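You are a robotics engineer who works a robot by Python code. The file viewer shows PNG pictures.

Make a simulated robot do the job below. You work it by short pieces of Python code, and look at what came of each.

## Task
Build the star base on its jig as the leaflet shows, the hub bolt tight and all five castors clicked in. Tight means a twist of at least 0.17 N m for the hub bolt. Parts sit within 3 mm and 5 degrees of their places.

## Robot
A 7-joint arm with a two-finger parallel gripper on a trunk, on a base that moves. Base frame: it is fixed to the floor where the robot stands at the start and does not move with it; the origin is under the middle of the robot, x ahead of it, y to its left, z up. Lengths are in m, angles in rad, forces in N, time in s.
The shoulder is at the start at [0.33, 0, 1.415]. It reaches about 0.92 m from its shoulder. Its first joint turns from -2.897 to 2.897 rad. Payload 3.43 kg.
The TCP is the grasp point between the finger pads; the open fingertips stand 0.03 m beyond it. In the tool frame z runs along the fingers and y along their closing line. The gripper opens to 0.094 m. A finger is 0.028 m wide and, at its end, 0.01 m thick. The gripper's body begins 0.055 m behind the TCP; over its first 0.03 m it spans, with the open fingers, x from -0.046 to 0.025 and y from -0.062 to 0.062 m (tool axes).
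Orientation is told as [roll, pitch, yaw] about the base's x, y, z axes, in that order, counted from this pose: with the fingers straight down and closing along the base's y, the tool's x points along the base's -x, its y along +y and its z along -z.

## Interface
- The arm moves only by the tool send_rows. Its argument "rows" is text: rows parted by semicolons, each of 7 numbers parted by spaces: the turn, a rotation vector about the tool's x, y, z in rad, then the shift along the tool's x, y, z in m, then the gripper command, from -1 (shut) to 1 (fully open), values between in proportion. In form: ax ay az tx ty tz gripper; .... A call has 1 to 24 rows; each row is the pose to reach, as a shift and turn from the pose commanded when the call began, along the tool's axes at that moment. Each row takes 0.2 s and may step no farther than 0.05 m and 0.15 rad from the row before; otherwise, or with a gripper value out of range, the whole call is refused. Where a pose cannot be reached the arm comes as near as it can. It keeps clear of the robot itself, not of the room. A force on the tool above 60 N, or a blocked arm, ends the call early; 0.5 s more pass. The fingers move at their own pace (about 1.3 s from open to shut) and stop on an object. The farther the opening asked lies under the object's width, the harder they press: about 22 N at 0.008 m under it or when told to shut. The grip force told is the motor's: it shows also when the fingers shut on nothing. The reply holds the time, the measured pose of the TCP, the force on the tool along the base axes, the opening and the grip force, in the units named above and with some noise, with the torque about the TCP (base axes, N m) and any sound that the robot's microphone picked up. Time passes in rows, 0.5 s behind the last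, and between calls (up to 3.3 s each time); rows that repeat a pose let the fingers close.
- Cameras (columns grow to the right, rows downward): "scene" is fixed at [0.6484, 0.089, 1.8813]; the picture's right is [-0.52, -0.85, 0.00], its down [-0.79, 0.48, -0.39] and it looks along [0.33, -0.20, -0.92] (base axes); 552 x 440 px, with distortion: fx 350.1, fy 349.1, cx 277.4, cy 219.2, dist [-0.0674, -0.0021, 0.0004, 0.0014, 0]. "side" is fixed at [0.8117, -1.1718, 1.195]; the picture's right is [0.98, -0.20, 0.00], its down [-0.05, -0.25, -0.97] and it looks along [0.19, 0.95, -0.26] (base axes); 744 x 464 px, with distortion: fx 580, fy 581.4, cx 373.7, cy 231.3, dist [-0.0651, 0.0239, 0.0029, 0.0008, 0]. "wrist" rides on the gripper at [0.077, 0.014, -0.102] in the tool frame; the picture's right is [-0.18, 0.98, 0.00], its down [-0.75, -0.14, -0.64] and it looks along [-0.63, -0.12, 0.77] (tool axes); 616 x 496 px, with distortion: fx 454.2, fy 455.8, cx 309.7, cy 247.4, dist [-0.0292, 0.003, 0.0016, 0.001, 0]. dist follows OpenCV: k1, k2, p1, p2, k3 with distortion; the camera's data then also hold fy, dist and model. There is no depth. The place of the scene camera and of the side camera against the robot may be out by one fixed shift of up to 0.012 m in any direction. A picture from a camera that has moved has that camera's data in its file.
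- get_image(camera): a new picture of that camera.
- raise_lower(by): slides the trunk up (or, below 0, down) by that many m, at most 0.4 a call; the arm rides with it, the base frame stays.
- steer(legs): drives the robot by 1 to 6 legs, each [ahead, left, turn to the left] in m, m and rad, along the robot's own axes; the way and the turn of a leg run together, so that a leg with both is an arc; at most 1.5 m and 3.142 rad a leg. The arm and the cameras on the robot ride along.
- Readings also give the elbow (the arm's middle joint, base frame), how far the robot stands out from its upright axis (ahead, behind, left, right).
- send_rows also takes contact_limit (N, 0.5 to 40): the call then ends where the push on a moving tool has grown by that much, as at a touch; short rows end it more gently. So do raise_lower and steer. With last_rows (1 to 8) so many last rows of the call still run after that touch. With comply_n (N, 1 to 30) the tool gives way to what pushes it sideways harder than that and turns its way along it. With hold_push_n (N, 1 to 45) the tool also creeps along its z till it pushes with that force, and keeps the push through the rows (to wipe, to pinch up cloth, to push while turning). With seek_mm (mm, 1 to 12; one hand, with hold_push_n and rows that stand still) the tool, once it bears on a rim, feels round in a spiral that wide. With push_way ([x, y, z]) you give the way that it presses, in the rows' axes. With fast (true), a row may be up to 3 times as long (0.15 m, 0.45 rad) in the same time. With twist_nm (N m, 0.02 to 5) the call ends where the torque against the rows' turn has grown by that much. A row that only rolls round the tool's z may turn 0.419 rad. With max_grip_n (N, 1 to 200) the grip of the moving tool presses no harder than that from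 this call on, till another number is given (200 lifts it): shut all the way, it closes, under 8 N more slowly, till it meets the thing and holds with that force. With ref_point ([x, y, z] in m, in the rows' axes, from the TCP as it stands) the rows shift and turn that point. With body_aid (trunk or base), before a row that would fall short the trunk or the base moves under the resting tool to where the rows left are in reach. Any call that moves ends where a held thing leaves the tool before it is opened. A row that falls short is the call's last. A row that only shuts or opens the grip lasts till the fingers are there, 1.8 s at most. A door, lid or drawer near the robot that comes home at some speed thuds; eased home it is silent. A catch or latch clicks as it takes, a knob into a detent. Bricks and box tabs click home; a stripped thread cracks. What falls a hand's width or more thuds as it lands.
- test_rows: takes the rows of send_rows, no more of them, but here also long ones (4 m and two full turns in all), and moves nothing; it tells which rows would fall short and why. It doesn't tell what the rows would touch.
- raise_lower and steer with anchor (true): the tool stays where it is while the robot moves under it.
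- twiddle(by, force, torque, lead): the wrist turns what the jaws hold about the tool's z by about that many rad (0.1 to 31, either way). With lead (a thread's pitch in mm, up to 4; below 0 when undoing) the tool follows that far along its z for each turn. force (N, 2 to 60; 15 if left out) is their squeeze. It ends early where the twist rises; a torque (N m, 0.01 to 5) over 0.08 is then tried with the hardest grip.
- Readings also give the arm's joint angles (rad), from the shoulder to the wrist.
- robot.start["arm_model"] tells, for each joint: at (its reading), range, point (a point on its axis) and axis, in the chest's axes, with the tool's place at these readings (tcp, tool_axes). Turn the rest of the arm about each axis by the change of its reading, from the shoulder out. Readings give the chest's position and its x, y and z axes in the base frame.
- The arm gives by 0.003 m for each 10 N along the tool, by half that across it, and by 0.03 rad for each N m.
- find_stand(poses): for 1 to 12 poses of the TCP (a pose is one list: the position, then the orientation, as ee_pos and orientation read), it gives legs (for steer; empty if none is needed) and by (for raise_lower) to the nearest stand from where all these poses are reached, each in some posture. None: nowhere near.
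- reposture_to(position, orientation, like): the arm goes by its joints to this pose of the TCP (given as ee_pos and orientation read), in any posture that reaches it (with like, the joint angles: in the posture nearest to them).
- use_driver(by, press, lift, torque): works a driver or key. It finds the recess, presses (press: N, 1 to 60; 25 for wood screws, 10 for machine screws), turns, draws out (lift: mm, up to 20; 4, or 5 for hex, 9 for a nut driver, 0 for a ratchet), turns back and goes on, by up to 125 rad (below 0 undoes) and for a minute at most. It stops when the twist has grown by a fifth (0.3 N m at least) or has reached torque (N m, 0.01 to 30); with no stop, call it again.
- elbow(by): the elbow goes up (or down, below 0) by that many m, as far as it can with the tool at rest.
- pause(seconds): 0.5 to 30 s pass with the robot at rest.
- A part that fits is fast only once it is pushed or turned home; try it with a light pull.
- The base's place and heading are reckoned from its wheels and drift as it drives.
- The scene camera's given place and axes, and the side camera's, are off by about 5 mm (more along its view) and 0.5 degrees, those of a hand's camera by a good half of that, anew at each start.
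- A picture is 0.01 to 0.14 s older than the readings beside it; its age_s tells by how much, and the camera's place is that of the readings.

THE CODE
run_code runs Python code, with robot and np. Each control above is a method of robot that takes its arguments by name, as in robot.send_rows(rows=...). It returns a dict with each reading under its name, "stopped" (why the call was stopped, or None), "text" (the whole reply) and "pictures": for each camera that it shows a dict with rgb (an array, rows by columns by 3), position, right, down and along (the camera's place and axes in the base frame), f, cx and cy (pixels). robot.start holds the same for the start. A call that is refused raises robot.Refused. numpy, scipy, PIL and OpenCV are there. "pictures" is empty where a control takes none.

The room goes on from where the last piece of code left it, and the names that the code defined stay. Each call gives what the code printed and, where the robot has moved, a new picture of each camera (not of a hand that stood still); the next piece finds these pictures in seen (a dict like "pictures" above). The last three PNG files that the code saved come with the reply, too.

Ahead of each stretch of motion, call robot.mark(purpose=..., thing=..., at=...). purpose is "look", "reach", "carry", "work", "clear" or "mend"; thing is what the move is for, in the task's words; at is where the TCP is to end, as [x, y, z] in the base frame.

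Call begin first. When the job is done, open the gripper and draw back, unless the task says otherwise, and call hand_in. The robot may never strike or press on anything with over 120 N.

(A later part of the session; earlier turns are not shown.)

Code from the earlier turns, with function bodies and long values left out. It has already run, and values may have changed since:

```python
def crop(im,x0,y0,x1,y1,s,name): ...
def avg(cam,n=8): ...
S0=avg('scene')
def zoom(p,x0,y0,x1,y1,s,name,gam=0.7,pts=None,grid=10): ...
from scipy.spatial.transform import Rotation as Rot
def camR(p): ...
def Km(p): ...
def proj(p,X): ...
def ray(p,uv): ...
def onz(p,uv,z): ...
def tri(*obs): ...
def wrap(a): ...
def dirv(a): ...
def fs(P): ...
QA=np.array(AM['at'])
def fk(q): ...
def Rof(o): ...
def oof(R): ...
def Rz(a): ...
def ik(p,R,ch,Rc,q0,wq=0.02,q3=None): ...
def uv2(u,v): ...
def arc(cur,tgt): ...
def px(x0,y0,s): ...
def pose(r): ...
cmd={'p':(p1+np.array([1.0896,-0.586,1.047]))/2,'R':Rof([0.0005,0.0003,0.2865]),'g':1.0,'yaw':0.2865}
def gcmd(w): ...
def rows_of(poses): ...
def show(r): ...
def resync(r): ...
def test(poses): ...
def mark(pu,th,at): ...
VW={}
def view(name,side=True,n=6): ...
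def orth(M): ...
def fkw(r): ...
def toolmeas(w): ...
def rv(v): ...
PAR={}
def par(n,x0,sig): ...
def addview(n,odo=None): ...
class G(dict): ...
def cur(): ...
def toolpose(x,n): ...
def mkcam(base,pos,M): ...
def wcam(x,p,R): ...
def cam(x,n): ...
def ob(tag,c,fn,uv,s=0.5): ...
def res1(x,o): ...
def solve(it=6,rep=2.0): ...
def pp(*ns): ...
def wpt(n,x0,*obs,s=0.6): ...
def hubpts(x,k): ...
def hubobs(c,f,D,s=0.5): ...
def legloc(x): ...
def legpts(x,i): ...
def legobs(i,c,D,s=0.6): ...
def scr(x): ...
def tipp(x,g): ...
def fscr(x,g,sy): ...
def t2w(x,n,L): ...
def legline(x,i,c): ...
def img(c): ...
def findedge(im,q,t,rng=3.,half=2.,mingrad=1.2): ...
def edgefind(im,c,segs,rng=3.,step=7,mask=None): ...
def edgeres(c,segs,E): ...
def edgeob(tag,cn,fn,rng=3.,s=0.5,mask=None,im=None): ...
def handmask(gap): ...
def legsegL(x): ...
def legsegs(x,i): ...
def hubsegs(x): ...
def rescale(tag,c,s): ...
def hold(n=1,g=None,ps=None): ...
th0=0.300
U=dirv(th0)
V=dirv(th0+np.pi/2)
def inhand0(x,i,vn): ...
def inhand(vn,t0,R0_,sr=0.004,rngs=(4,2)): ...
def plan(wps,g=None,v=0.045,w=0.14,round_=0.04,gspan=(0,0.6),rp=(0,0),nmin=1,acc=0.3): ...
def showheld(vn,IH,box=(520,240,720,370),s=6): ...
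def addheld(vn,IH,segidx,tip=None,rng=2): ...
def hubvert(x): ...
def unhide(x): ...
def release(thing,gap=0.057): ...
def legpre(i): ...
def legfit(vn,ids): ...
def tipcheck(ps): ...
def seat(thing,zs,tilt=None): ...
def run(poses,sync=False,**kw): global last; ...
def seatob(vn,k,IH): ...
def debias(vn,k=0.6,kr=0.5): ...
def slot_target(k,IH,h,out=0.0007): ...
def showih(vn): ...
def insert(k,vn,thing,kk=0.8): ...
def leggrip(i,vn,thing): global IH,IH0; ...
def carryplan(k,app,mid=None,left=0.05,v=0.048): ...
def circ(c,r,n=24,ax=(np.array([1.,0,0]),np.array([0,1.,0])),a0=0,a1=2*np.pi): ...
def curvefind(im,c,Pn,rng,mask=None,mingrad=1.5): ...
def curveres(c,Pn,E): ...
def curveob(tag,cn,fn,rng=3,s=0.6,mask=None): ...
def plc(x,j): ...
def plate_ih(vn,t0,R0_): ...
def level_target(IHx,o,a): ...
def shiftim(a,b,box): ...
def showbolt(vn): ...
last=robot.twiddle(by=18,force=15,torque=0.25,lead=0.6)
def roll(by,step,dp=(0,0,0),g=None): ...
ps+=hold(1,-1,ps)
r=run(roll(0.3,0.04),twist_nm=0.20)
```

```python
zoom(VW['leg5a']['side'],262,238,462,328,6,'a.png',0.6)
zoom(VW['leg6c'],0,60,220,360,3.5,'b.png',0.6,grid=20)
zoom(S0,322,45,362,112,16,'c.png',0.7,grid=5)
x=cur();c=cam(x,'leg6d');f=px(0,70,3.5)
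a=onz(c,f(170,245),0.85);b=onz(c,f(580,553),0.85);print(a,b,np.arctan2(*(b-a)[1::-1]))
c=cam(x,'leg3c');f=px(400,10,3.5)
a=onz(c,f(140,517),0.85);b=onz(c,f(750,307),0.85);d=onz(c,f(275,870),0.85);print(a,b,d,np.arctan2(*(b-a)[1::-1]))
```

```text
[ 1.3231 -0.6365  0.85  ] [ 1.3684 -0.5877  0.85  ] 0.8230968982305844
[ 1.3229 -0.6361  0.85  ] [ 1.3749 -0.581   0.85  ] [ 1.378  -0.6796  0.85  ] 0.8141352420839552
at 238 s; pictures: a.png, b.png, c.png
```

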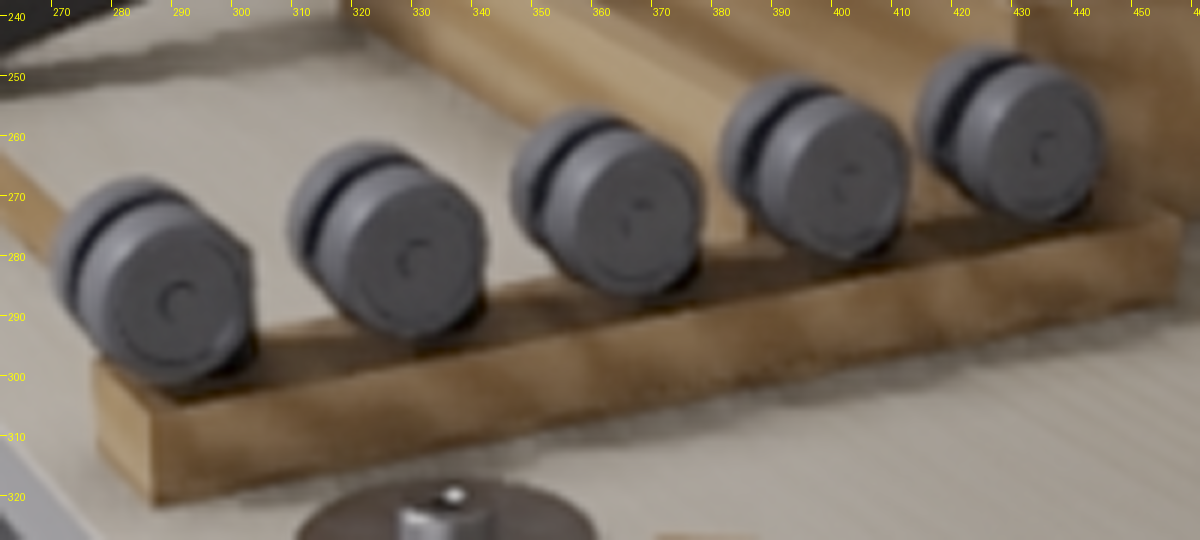

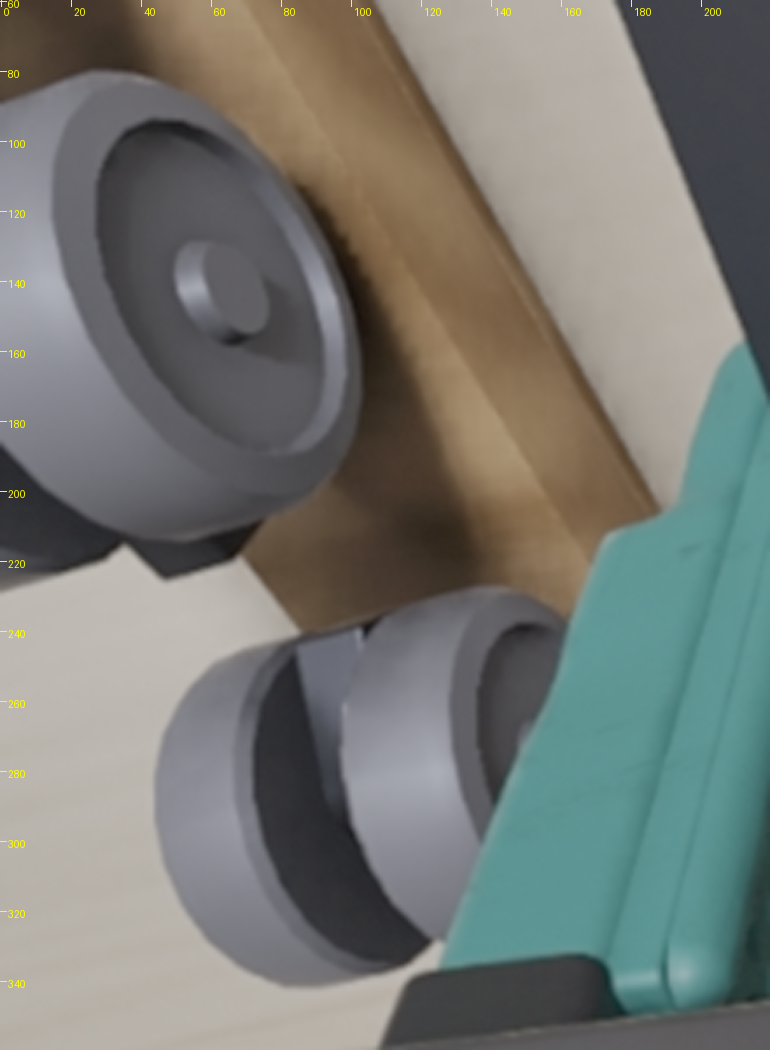

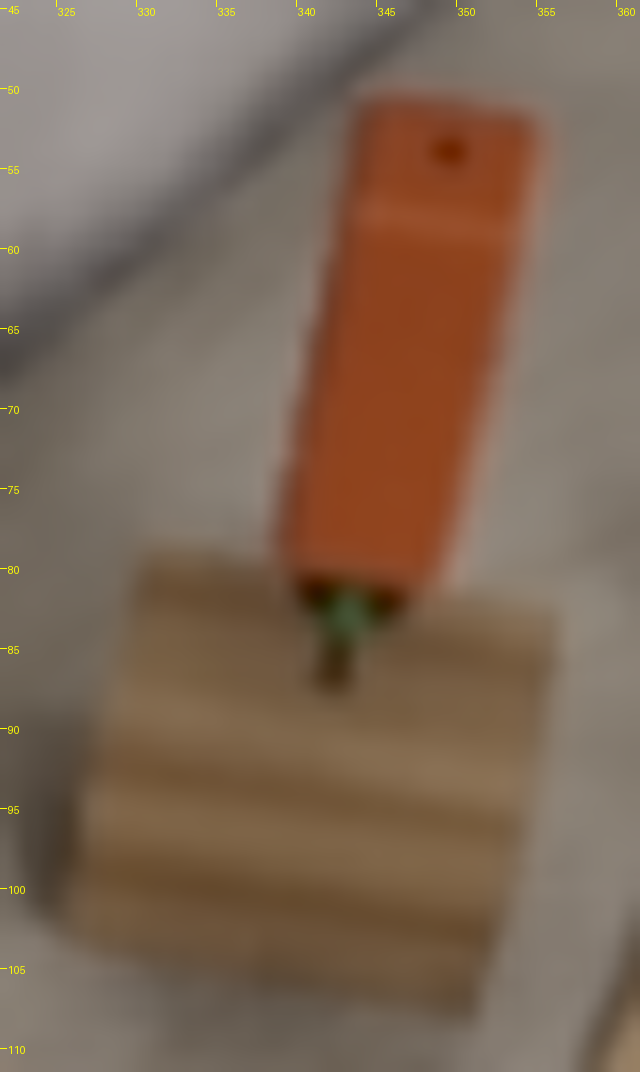

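```python
H=PAR['hub']['x'];RH=0.0263+PAR['legd']['x'][6]
holes={n:np.array([*(H[:2]+RH*dirv(H[3]+k*2*np.pi/5)),H[2]+PAR['legd']['x'][7]]) for k,n in enumerate('CBAED')}
for n,h in holes.items(): print(n,h,h[:2]@U,h[:2]@V)
T_=[('drv',[1.384,-0.6227,1.0,-0.75]),('drvup',[1.384,-0.6227,1.13,-0.75]),('hub',[*H[:2],1.13,-0.75]),('c1',[*uv2(0.75,-0.45),0.85,0.3]),('c5',[*uv2(1.03,-0.45),0.85,0.3])]
for n,h in holes.items(): T_+=[(n,[*h[:2],0.93 if n in 'CD' else 0.995,0.3])]
for su,sv,sz in [(0.64,-0.90,1.415),(0.69,-0.80,1.415)]:
    ch=np.array([*uv2(su,sv),sz]);print(su,sv,sz,ch)
    for n,P_ in T_:
        q,e,el=ik(P_[:3],Rof([0,0,P_[3]]),ch,Rz(th0),QA)
        print(n,np.round(q,2),round(e,3),np.round(el,2))
```

```text
C [ 1.4671 -0.4663  0.8917] 1.2637346078071707 -0.8790029544604273
B [ 1.202  -0.2695  0.8917] 1.0686174815905725 -0.6126964244466567
A [ 0.9329 -0.4609  0.8917] 0.7550504129944944 -0.7159705952884593
E [ 1.0317 -0.7759  0.8917] 0.756372433066047 -1.0461040730424274
D [ 1.3619 -0.7792  0.8917] 1.0707565550001537 -1.1468636122767841
0.64 -0.9 1.415 [ 0.8774 -0.6707  1.415 ]
drv [-0.59  1.11  1.58  1.38 -1.12 -1.48  0.24] 0.0 [ 1.11 -0.44  1.25]
drvup [-0.59  1.23  1.39  1.53 -1.22 -1.72  0.17] 0.0 [ 1.13 -0.42  1.3 ]
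hub [-1.14  1.25  1.59  2.12 -1.28 -1.72  0.09] 0.0 [ 0.96 -0.33  1.3 ]
c1 [-2.08  1.08  1.97  1.2  -1.2  -1.06  0.68] 0.001 [ 0.67 -0.42  1.23]
c5 [-1.13  0.97  1.2   0.33 -1.03 -1.12  0.79] 0.002 [ 0.95 -0.36  1.22]
C [-0.38  1.06  1.23  0.51 -1.03 -1.29 -0.12] 0.001 [ 1.16 -0.49  1.25]
B [-1.37  1.1   1.56  1.35 -1.1  -1.48  0.01] 0.0 [ 0.88 -0.34  1.25]
A [-1.56  1.77  2.57  2.32 -0.92 -0.74 -0.94] 0.001 [ 0.79 -0.31  1.46]
E [-0.65  0.98  2.15  2.4  -0.78 -1.68 -1.88] 0.0 [ 1.07 -0.45  1.19]
D [-0.29  0.91  1.5   1.31 -0.91 -1.47 -1.03] 0.0 [ 1.14 -0.54  1.19]
0.69 -0.8 1.415 [ 0.8956 -0.5604  1.415 ]
drv [-0.41  1.09  1.58  1.45 -1.1  -1.51 -0.01] 0.0 [ 1.17 -0.37  1.24]
drvup [-0.41  1.21  1.4   1.6  -1.21 -1.74 -0.08] 0.0 [ 1.19 -0.36  1.29]
hub [-0.88  1.22  1.62  2.25 -1.27 -1.75 -0.3 ] 0.0 [ 1.06 -0.25  1.29]
c1 [-2.05  1.38  2.47  1.57 -1.27 -0.7   0.24] 0.001 [ 0.66 -0.29  1.31]
c5 [-1.54  0.97  1.77  1.1  -1.08 -1.16  0.27] 0.001 [ 0.85 -0.26  1.2 ]
C [-0.41  1.    1.36  0.88 -1.   -1.36 -0.47] 0.001 [ 1.16 -0.38  1.22]
B [-1.43  1.15  1.77  1.7  -1.12 -1.45 -0.35] 0.0 [ 0.88 -0.22  1.26]
A [-1.76  1.46  2.54  2.57 -0.65 -1.21 -1.05] 0.006 [ 0.74 -0.23  1.34]
E [-0.27  0.73  1.92  2.26 -0.72 -1.87 -2.01] 0.0 [ 1.11 -0.46  1.13]
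D [-0.02  0.91  1.43  1.23 -0.9  -1.47 -1.2 ] 0.0 [ 1.19 -0.5   1.19]
at 238 s; pictures: none, as the robot has not moved
```

```python
print(cmd['yaw']);release('hub bolt',0.03)
c0=cmd['p'][:2];yd=-0.75;dv=PAR['drvhole']['x'];tg=[*(dv[:2]-0.075*dirv(yd)),1.08,yd]
ps=plan([[*c0,0.94,cmd['yaw']+0.15],[*(c0+0.3*(tg[:2]-c0)),1.03,-2.2],tg],g=gcmd(0.062),v=0.04,w=0.147,acc=0.45);test(ps)
mark('reach','electric driver',tg);run(ps);W=view('dr_a');addview('dr_a')
x=cur();c=cam(x,'dr_a');zoom(W,180,20,440,340,3.2,'a.png',0.7,pts=[proj(c,dv),proj(c,[*dv[:2],1.007])],grid=20)
```

```text
-3.627027051060668
t 238.5 stop None | pos [1.1978, -0.5514, 0.9135] ori [-0.006, 0.006, 2.653] F [-0.3, -0.6, -0.5] T [0.03, 0.02, 0.01] gap 0.03 grip 0.1
  q [-0.152, 0.689, 1.225, 1.346, -0.635, -1.602, 2.904] elbow [0.9757, -0.3017, 1.1391] chest [0.7405, -0.3723, 1.4156]
  >> mean force: [0.51, 1.54, 0.57]
  >> joints allow a turn about the tool's z of: [0.349, -6.283]
  err mm [-1.7 -1.  -1.1] mrad [ 1.1 -5.8 -3.1]
21 rows: every row is in reach
t 243.1 stop None | pos [1.3278, -0.5717, 1.0799] ori [-0.001, 0.003, -0.745] F [0.5, 0.8, -0.3] T [-0.02, -0.02, 0.01] gap 0.0622 grip 0.0
  q [0.321, 0.897, 0.394, 1.063, -0.323, -1.904, 0.349] elbow [1.0509, -0.3944, 1.2106] chest [0.7405, -0.3724, 1.4156]
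  >> joints allow a turn about the tool's z of: [2.793, -4.014]
  err mm [-1.5 -0.3 -0.1] mrad [1.3 2.9 5. ]
at 243 s; pictures: scene, wrist, side, a.png
```

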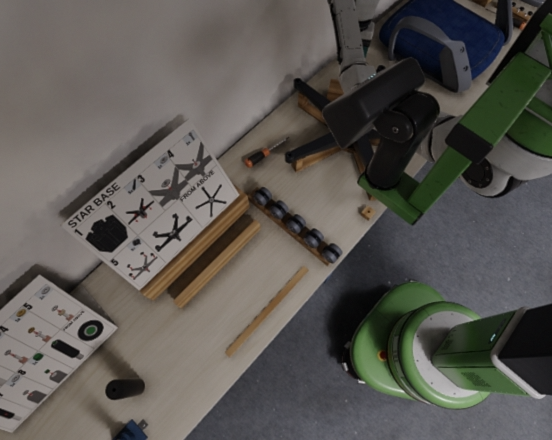

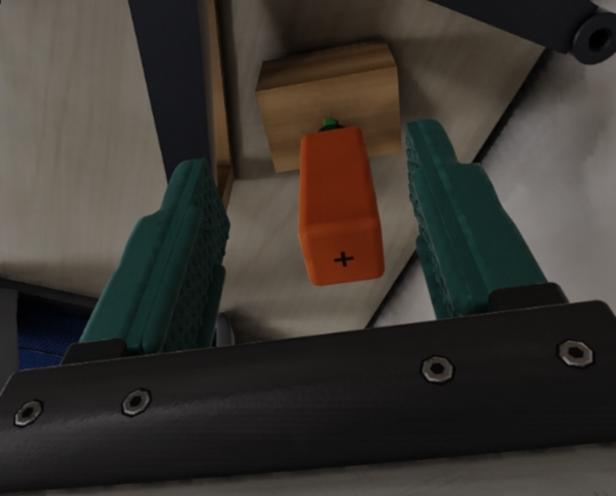

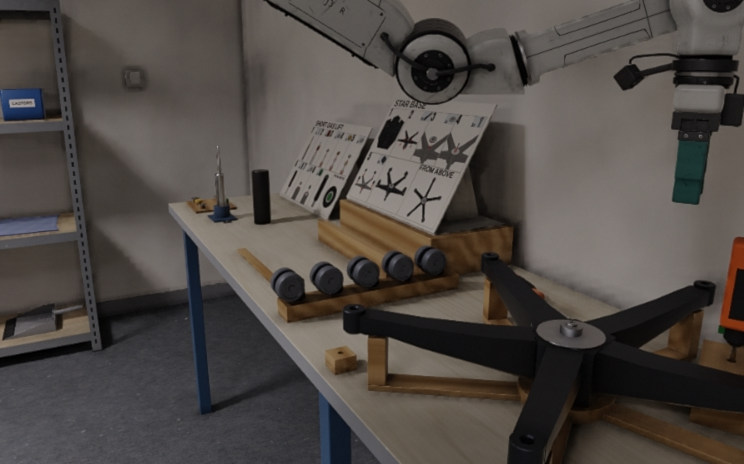

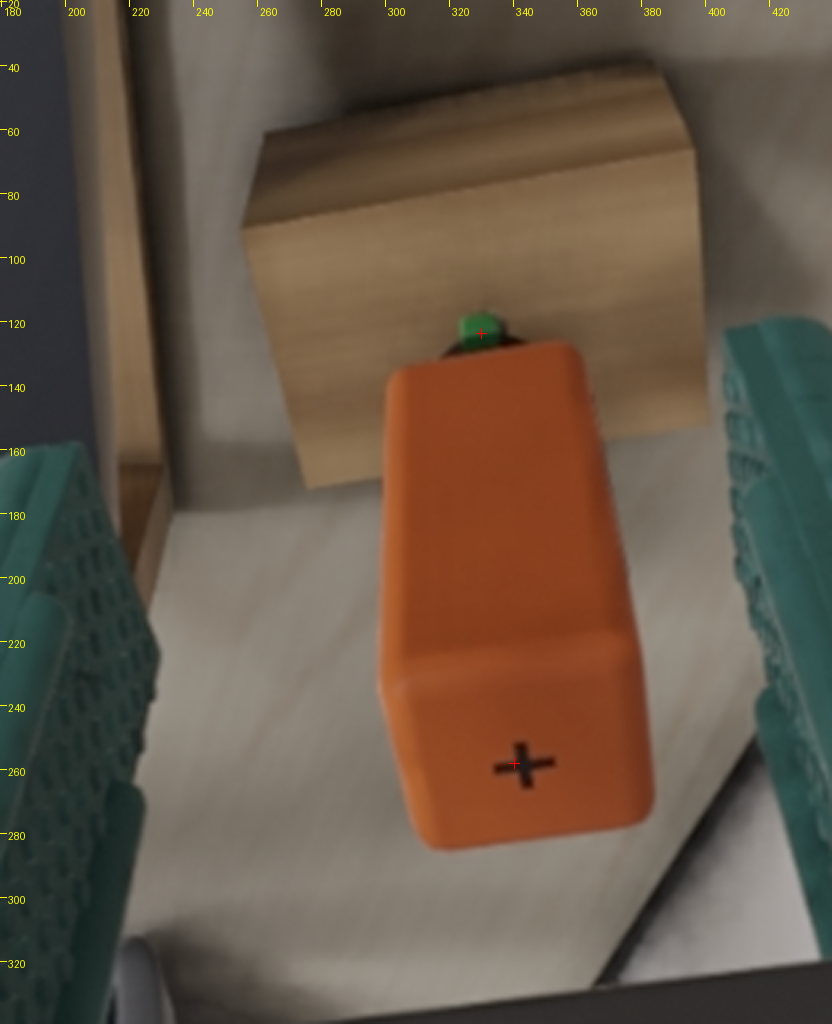

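```python
d=Rz(0.2856)[:2,:2].T@(uv2(0.637,-0.88)-np.array(last['chest position'][:2]));print(d)
mark('reach','electric driver',cmd['p'])
last=robot.steer(legs=[[float(d[0]),float(d[1]),0.0]],anchor=True);show(last);print(last['robot x, y, heading'],last['stands out'])
W=view('dr_b');par('odo2',np.zeros(3),[.008,.008,.012]);addview('dr_b','odo2')
x=cur();c=cam(x,'dr_b');zoom(W,180,20,440,340,3.2,'a.png',0.7,pts=[proj(c,dv),proj(c,[*dv[:2],1.007])],grid=20)
zoom(W,556,0,616,80,8,'b.png',0.5,pts=[proj(c,holes['C'])]);zoom(VW['dr_a'],556,0,616,80,8,'c.png',0.5,pts=[proj(cam(x,'dr_a'),holes['C'])])
```

```text
[ 0.044  -0.3048]
t 249.8 stop None | pos [1.3286, -0.5741, 1.0799] ori [-0.001, 0.001, -0.743] F [-0.2, -0.1, 0.0] T [-0.01, -0.04, 0.01] gap 0.0622 grip 0.2
  q [-0.707, 0.789, 1.073, 1.709, -0.763, -2.018, 0.436] elbow [1.0472, -0.4413, 1.1649] chest [0.8708, -0.6573, 1.4163]
[0.5545, -0.7504, 0.29] [0.886, 0.45, 0.33, 0.321]
at 250 s; pictures: scene, wrist, side, a.png, b.png, c.png
```

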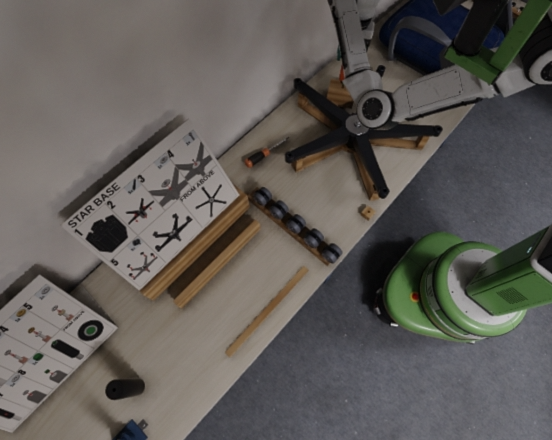

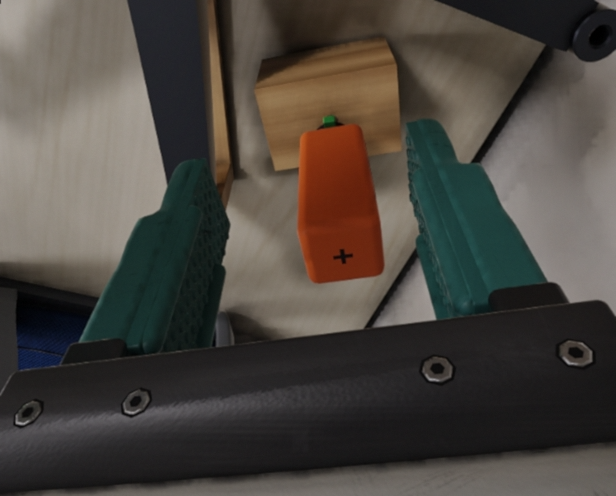

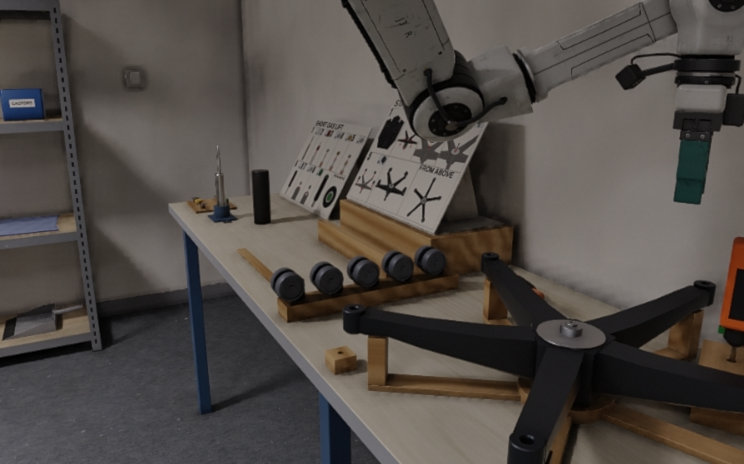

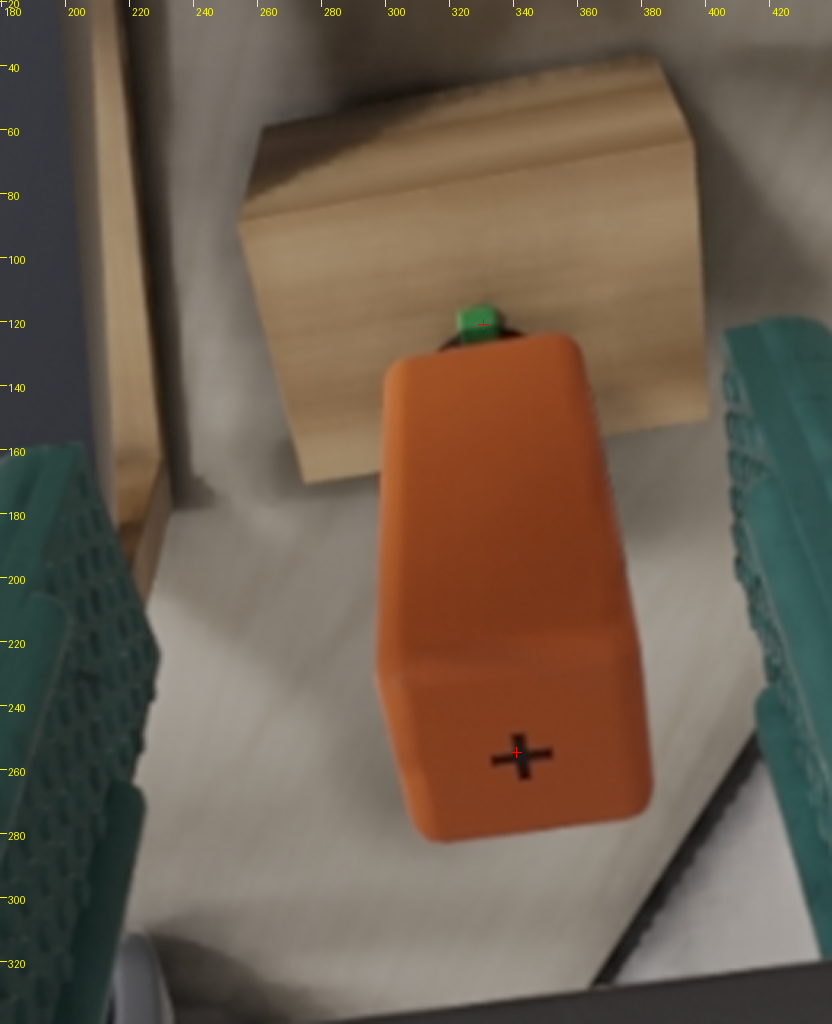

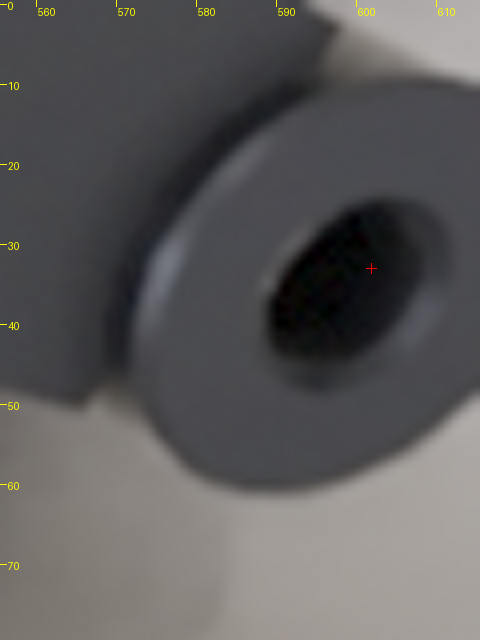

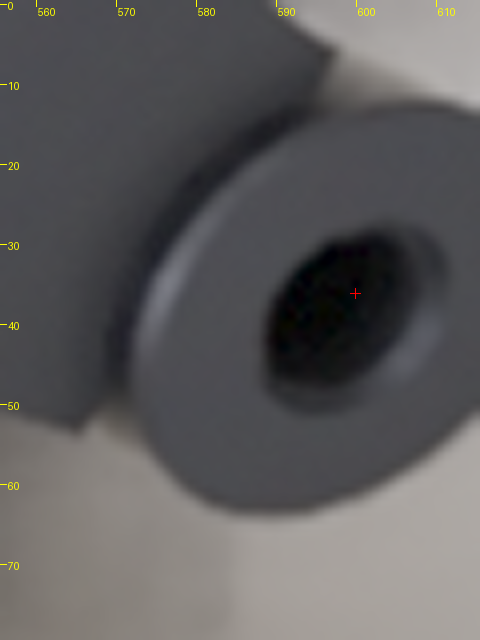

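```python
f=px(180,20,3.2)
wpt('blk1',[1.323,-0.636,0.85],('dr_a',f(241,232)),('dr_b',f(238,224)),('leg6d',px(0,70,3.5)(170,245)),('leg3c',px(400,10,3.5)(140,517)),s=0.8)
wpt('blk2',[1.394,-0.56,0.85],('dr_a',f(695,149)),('dr_b',f(693,140)),s=0.8)
wpt('blk3',[1.374,-0.684,0.85],('dr_a',f(305,490)),('dr_b',f(303,484)),s=0.8)
wpt('blk4',[1.446,-0.608,0.85],('dr_a',f(710,422)),('dr_b',f(708,415)),s=0.8)
ob('blkz',None,lambda x:np.array([x['blk%d'%i][2]-x['drvhole'][2] for i in(1,2,3,4)]),np.zeros(4),0.0002)
wpt('drvtop',[1.385,-0.622,1.007],('dr_a',f(524,765)),('dr_b',f(521,757)),('scene',(349.6,53.9)),s=0.5)
ob('drvv',None,lambda x:x['drvtop'][:2]-x['drvhole'][:2],np.zeros(2),0.0015)
f=px(556,0,8);wpt('hC',holes['C'],('dr_b',f(355,294)),('dr_a',f(355,318)),('side',px(544,245,6)(965,229)),s=0.6)
solve(4);pp('odo2','drvtop','drvhole','hC','blk1','blk2','blk3','blk4');print(holes['C'])
x=cur();c=cam(x,'dr_b');f=px(180,20,3.2);zt=x['drvtop'][2]
a,b=onz(c,f(450,842),zt-0.001),onz(c,f(630,819),zt-0.001);print('edge yaw',np.arctan2(*(b-a)[1::-1])-np.pi/2,(Rz(0.75)@(a-x['drvtop'])))
a,b=onz(c,f(405,356),0.895),onz(c,f(555,333),0.895);print('edge yaw',np.arctan2(*(b-a)[1::-1])-np.pi/2,(Rz(0.75)@(a-x['drvtop'])))
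print([Rz(0.75)@(onz(c,f(*q),zt-0.004)-x['drvtop']) for q in[(397,760),(648,730)]])
def to_r(X,x=None):
    o=(x or cur())['odo2'];c=np.array([1.0,-0.45,0]);return rv([0,0,-o[2]])@(np.array(X)-c-[o[0],o[1],0])+c
def toolpose_r(vn):
    p,R=VW[vn]['tm'];d=PAR['v_'+vn]['x'];return p+d[:3],rv(d[3:])@R
def debias(vn,k=0.6,kr=0.5):
    p,R=toolpose_r(vn);cmd['p']=cmd['p']+k*(p-cmd['p']);e=Rot.from_matrix(R@cmd['R'].T).as_rotvec()*kr;cmd['R']=rv(e)@cmd['R'];cmd['yaw']+=e[2]
debias('dr_b',0.8,0.8);dt=to_r(x['drvtop']);tg=[*dt[:2],1.05,yd]
ps=plan([[*(dt[:2]-0.01*dirv(yd)),1.07,yd],tg],v=0.03,acc=0.35);test(ps)
test(plan([tg,[*dt[:2],0.954,yd],[*dt[:2],1.07,yd],[*H[:2],1.07,yd],[*H[:2],1.04,yd]],v=0.045))
SD=cam(x,'side');zoom(W['side'],690,220,744,380,6,'a.png',0.7,pts=[proj(SD,x['drvtop']+[*(-0.02*dirv(yd)),h]) for h in(0,-0.05,-0.1)])
```

```text
odo2 [ 0.4  1.9 -2.7] +- [0.8 1.4 3.2]
drvtop [1385.3 -622.  1007. ] +- [1.2 1.2 1.9]
drvhole [1384.7 -622.5  850.2] +- [0.7 0.5 0.8]
hC [1468.1 -467.5  891.9] +- [0.9 0.6 1.1]
blk1 [1323.2 -636.2  850.2] +- [0.5 0.5 0.8]
blk2 [1394.9 -559.8  850.2] +- [0.7 0.6 0.8]
blk3 [1373.5 -684.6  850.2] +- [0.7 0.8 0.8]
blk4 [1444.7 -607.3  850.2] +- [0.8 0.7 0.8]
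[ 1.4671 -0.4663  0.8917]
edge yaw -0.7572641481097311 [ 0.0175 -0.0144 -0.001 ]
edge yaw -0.7714524739440753 [-0.0175 -0.0163 -0.112 ]
[array([ 0.0005, -0.0202, -0.004 ]), array([ 0.0016,  0.0204, -0.004 ])]
5 rows: every row is in reach
13 rows: every row is in reach
at 250 s; pictures: scene, wrist, side, a.png
```

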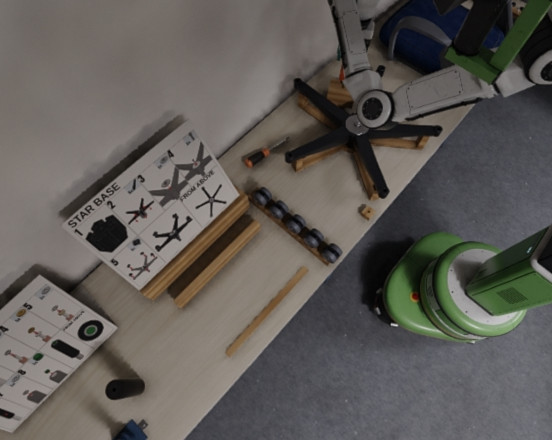

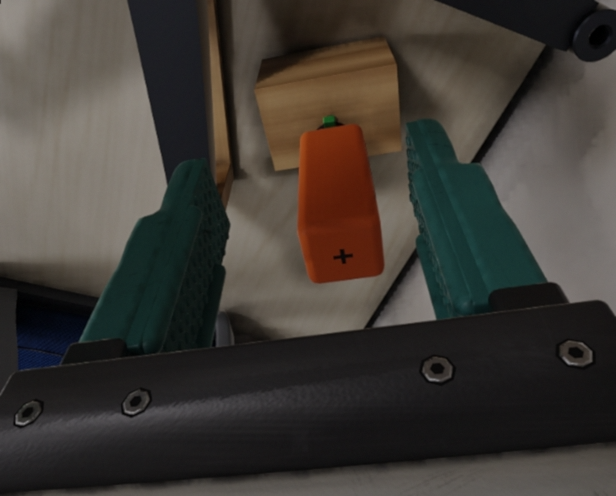

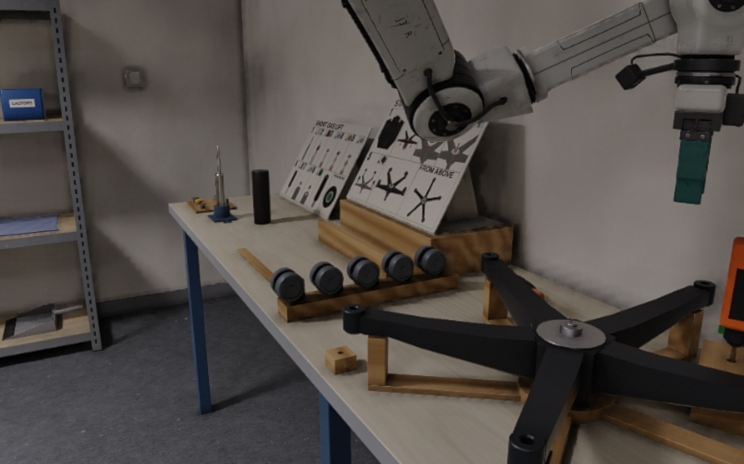

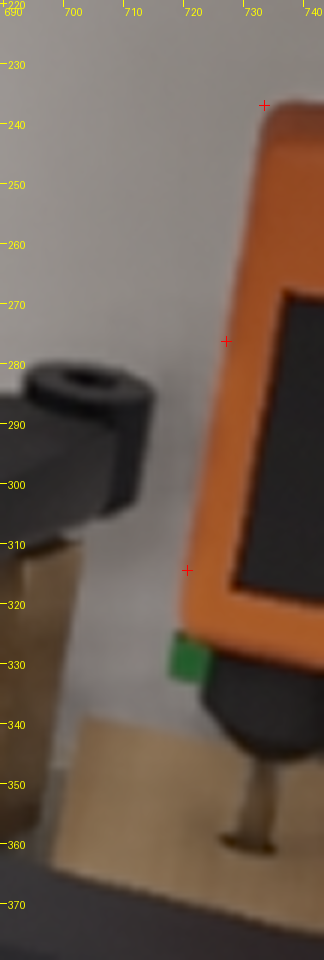

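```python
yd=-0.757;tg=[*dt[:2],1.025,yd]
ps=plan([[*(dt[:2]-0.005*dirv(yd)),1.062,yd],tg],v=0.03,acc=0.35,round_=0.02)
mark('reach','electric driver',[*dt[:2],0.955]);run(ps);W=view('dr_c');addview('dr_c','odo2')
x=cur();c=cam(x,'dr_c');zoom(W,180,0,440,320,3.2,'a.png',0.7,pts=[proj(c,x['drvtop'])]+[proj(c,x['blk%d'%i]) for i in(3,4)],grid=20)
```

```text
t 251.4 stop None | pos [1.386, -0.624, 1.0257] ori [-0.001, 0.001, -0.755] F [-0.2, 0.5, 0.9] T [0.02, 0.02, -0.02] gap 0.0622 grip 0.1
  q [-0.538, 0.906, 1.22, 1.426, -0.848, -1.752, 0.346] elbow [1.0972, -0.4613, 1.1997] chest [0.8709, -0.6572, 1.4158]
  >> joints allow a turn about the tool's z of: [2.793, -3.665]
  err mm [ 0.7 -1.2  0.7] mrad [-0.   1.4  2. ]
at 251 s; pictures: scene, wrist, side, a.png
```

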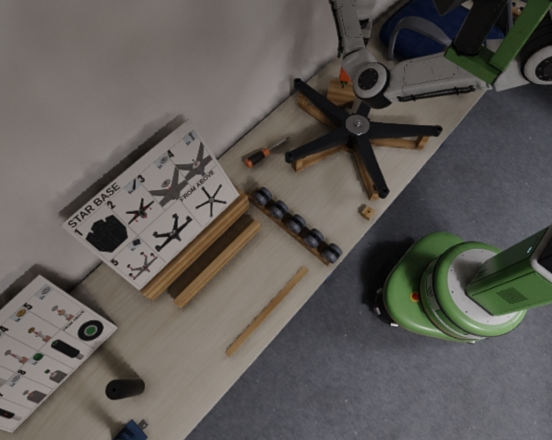

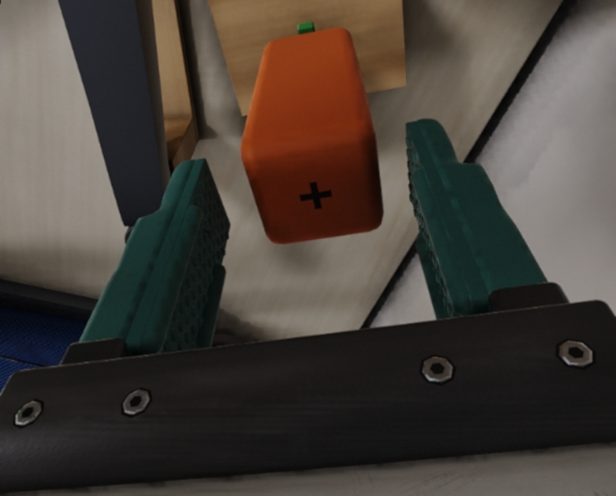

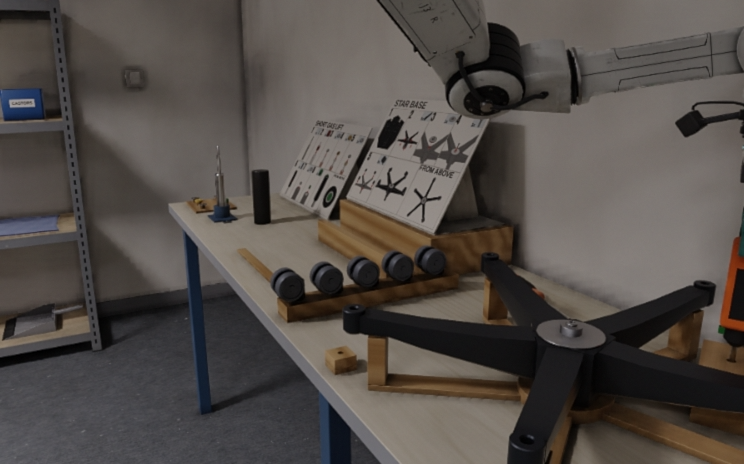

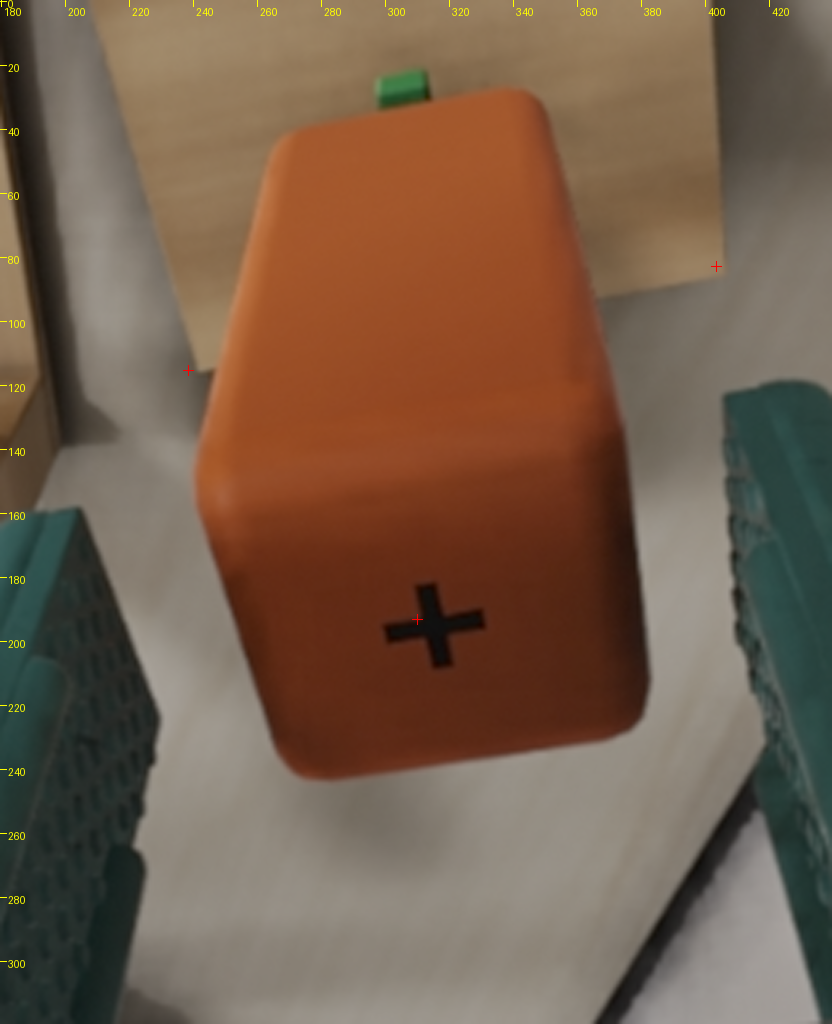

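```python
f=px(180,0,3.2)
for n in('dr_a','dr_b','dr_c'): PAR['v_'+n]['s'][:]=[.0006]*3+[.0015]*3
wpt('drvtop',None,('dr_c',f(435,626)),s=0.4);wpt('blk3',None,('dr_c',f(198,372)),s=0.8);wpt('blk4',None,('dr_c',f(725,275)),s=0.8)
solve(3);pp('odo2','drvtop','drvhole','v_dr_c','v_dr_b','v_dr_a')
x=cur();debias('dr_c',0.7,0.5);dt=to_r(x['drvtop']);dhh=to_r(x['drvhole']);g0=dt+(dhh-dt)*0.3
c=cam(x,'dr_c');a,b=onz(c,f(330,780),1.006),onz(c,f(610,740),1.006);print('edge yaw',np.arctan2(*(b-a)[1::-1])-np.pi/2)
yd=-0.755;tg=[*g0[:2],dt[2]-0.052,yd]
ps=plan([[*dt[:2],1.01,yd],tg],v=0.018,acc=0.35,round_=0);mark('reach','electric driver',tg);ps+=hold(1,-1,ps);run(ps)
W=view('dr_d');addview('dr_d','odo2');DRV_HOME=dict(cmd);DRV_HOME_M=toolpose_r('dr_d')
```

```text
odo2 [-0.7  1.6 -2.6] +- [0.8 1.5 3.4]
drvtop [1385.3 -622.2 1006.7] +- [1.  1.1 1.6]
drvhole [1384.7 -622.6  850.1] +- [0.7 0.5 0.8]
v_dr_c [-0.7 -0.2 -0.   0.1  0.5  0.2] +- [0.5 0.5 0.5 1.4 1.4 1.5]
v_dr_b [ 0.7  0.2  0.1 -0.  -0.8  0. ] +- [0.5 0.5 0.5 1.3 1.3 1.5]
v_dr_a [-0.4 -0.1 -0.  -0.2  0.5 -0.1] +- [0.5 0.5 0.5 1.3 1.3 1.4]
edge yaw -0.7618083419156609
t 254.4 stop None | pos [1.386, -0.6226, 0.956] ori [-0.001, -0.003, -0.753] F [-0.9, 0.8, 0.1] T [0.01, 0.04, 0.01] gap 0.0463 grip 21.4
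  q [-0.529, 0.824, 1.248, 1.304, -0.771, -1.614, 0.415] elbow [1.088, -0.4787, 1.1741] chest [0.8708, -0.6572, 1.4158]
  >> joints allow a turn about the tool's z of: [2.793, -3.84]
  err mm [-0.3  0.3  1.3] mrad [-2.8 -1.5  2. ]
at 254 s; pictures: scene, wrist, side
```

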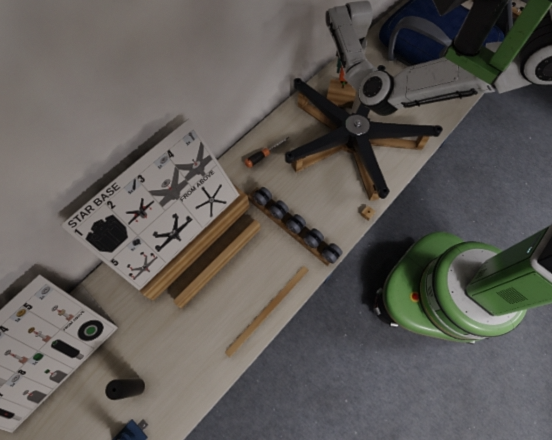

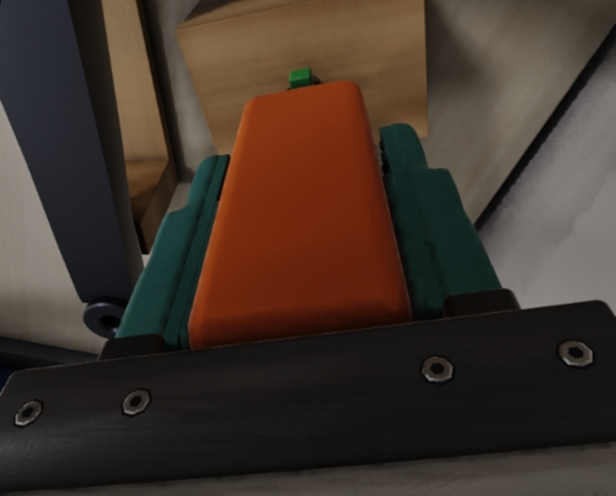

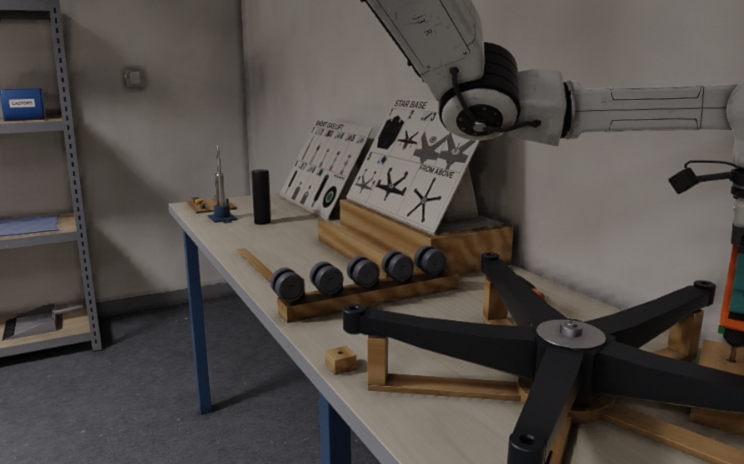

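```python
tg=[*cmd['p'][:2],1.04,yd];mark('carry','electric driver',tg);run(plan([tg],v=0.014,acc=0.25,rp=None));W=view('dr_e');addview('dr_e','odo2')
def drvshow(vn,box,s=9,L=0.16,off=(0,0)):
    x=cur();p,R=toolpose(x,vn);SD=cam(x,'side');ax=np.array([[*off,z] for z in np.arange(0.08,L+1e-6,0.01)])@R.T+p
    zoom(VW[vn]['side'],*box,s,'a.png',0.6,pts=list(proj(SD,ax)))
drvshow('dr_e',(684,250,744,375),8,0.18)
zoom(VW['dr_d'],250,30,370,130,7,'b.png',0.6);zoom(W,250,0,370,130,7,'c.png',0.6)
print(shiftim(VW['dr_d'],W,(285,66,318,95)))
```

```text
t 256.7 stop None | pos [1.3872, -0.6224, 1.0399] ori [0.001, -0.003, -0.753] F [0.0, -0.9, -2.7] T [-0.04, 0.01, 0.04] gap 0.0463 grip 22.3
  q [-0.534, 0.918, 1.199, 1.442, -0.859, -1.777, 0.342] elbow [1.1012, -0.4576, 1.1998] chest [0.871, -0.6571, 1.4161]
  >> joints allow a turn about the tool's z of: [2.793, -3.491]
  err mm [ 0.9  0.5 -0.1] mrad [-1.3 -2.9  2. ]
(array([-0.5255,  0.3536]), 0.8549535086682585)
at 257 s; pictures: scene, wrist, side, a.png, b.png, c.png
```

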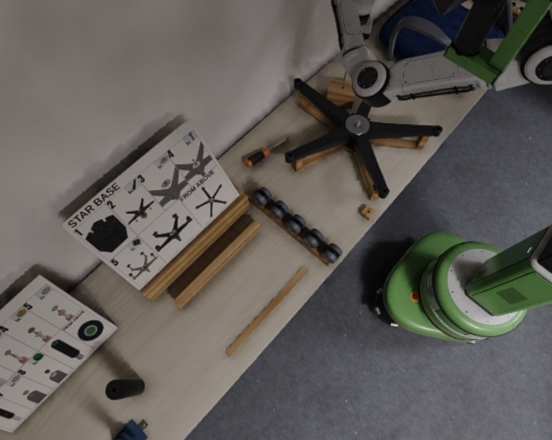

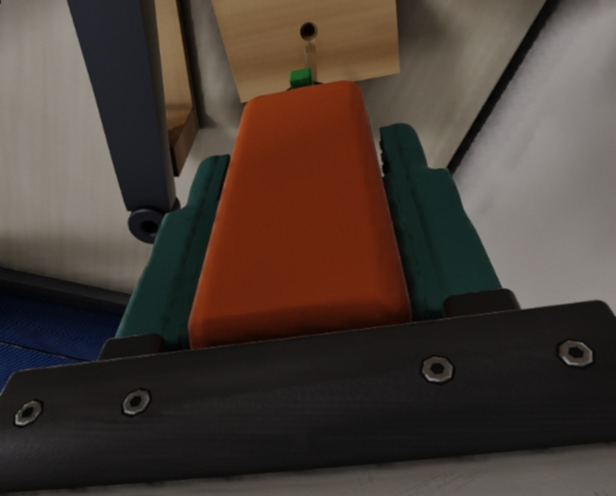

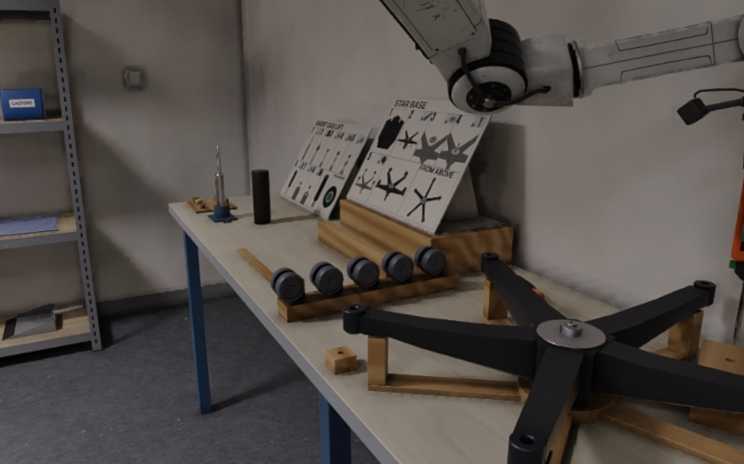

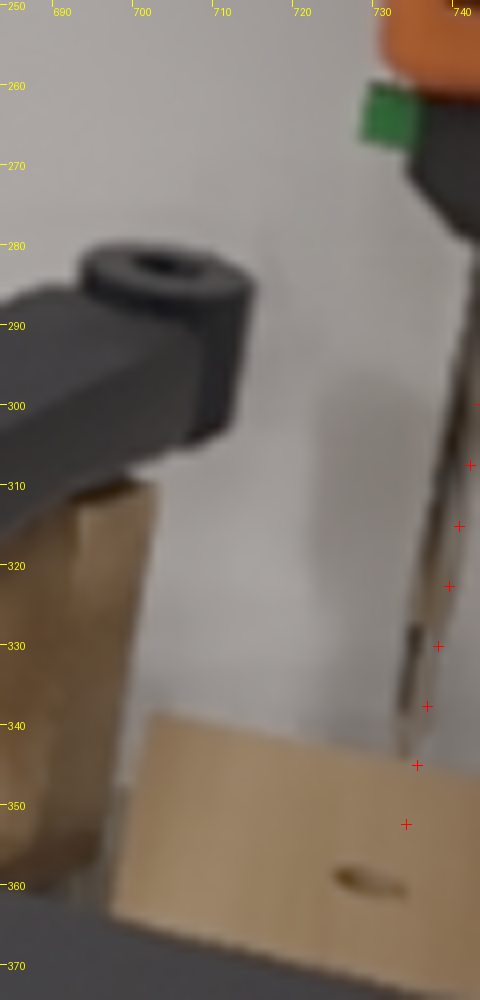

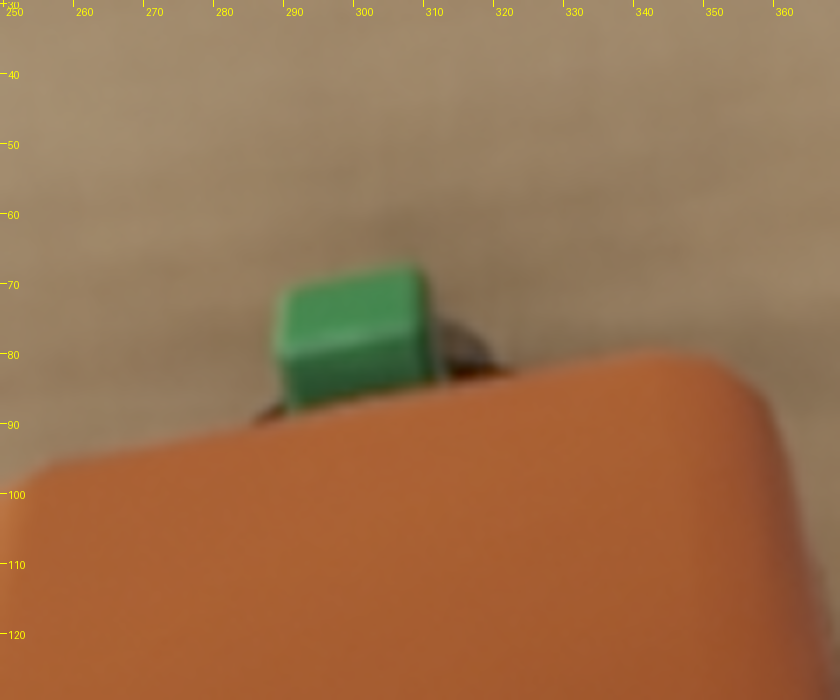

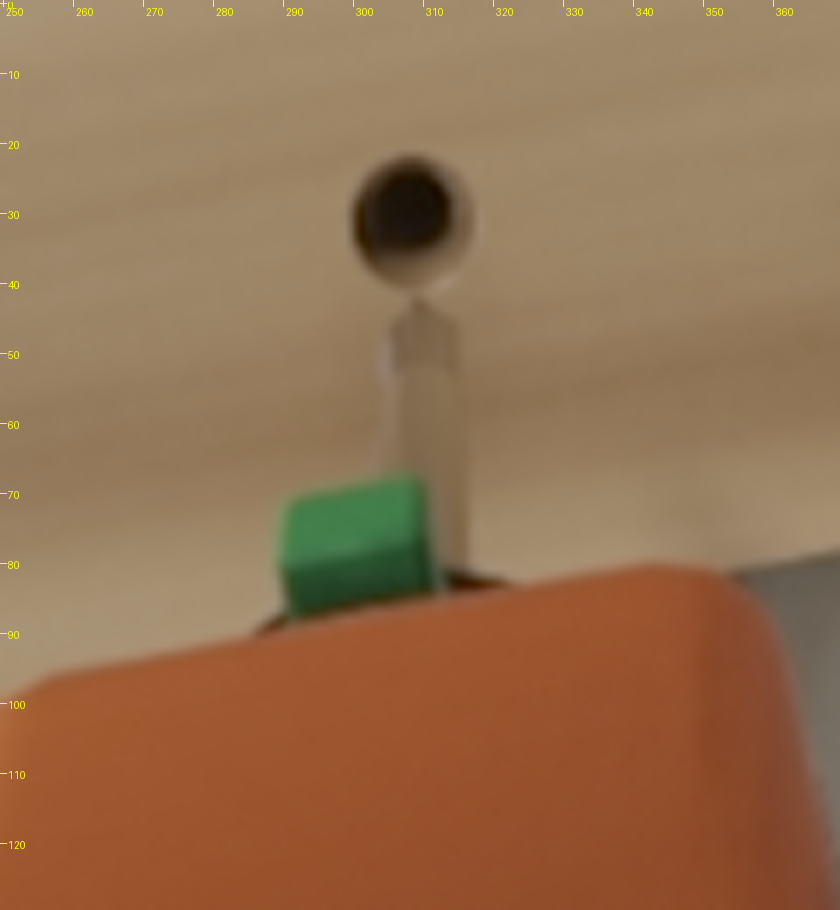

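```python
def loose(vn): PAR['v_'+vn]['s'][:]=[.0006]*3+[.0015]*3
loose('dr_e');par('dtip',[0,0,0.17],0.005)
ob('dtip','tool',lambda x:x['dtip'],(309.2,41.5),0.5);ob('dtip_e','side',lambda x:t2w(x,'dr_e',x['dtip']),(733.8,344.8),0.7)
wpt('drvhole',None,('dr_e',px(250,0,7)(412,222)),s=0.5);solve(3);pp('dtip','odo2','v_dr_e','drvhole')
x=cur();debias('dr_e',0.4,0.4);bh=to_r(x['hub'][:3]+[0,0,0.018]);R_=Rof([0,0,yd]);p=bh+[0,0,0.009]-R_@x['dtip'];print(p)
c0=cmd['p'][:2];ps=plan([[*c0,1.07,yd],[*(p[:2]+0.15*(c0-p[:2])),1.085,yd],[*p,yd]],v=0.03,acc=0.25);test(ps)
mark('carry','electric driver',p);run(ps);W=view('dr_f');addview('dr_f','odo2');loose('dr_f')
x=cur();c=cam(x,'dr_f');drvshow('dr_f',(540,250,610,350),10,0.17,x['dtip'][:2])
zoom(W,230,0,390,130,6,'b.png',0.7,pts=[proj(c,x['hub'][:3]+[0,0,0.018]),proj(c,circ(x['hub'][:3]+[0,0,0.0137],.0138))])
```

```text
dtip [  3.2  -0.5 169.7] +- [0.4 0.3 1.1]
odo2 [-0.6  1.  -2.4] +- [0.8 1.4 3.4]
v_dr_e [ 0.2 -0.6  0.2 -0.7 -0.2  0. ] +- [0.5 0.5 0.6 1.4 1.4 1.5]
drvhole [1384.5 -622.3  850.2] +- [0.6 0.5 0.8]
[ 1.2026 -0.5527  1.0664]
11 rows: every row is in reach
t 259.4 stop None | pos [1.2024, -0.5519, 1.0662] ori [0.001, -0.003, -0.753] F [-0.9, 0.2, -3.2] T [0.01, -0.01, -0.02] gap 0.0463 grip 21.6
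  q [-1.141, 1.107, 1.676, 2.059, -1.11, -1.696, 0.131] elbow [0.9513, -0.3366, 1.2467] chest [0.871, -0.6571, 1.4164]
  >> joints allow a turn about the tool's z of: [2.793, -3.316]
  err mm [-0.2  0.8 -0.2] mrad [-1.3 -2.9  2. ]
at 259 s; pictures: scene, wrist, side, a.png, b.png
```

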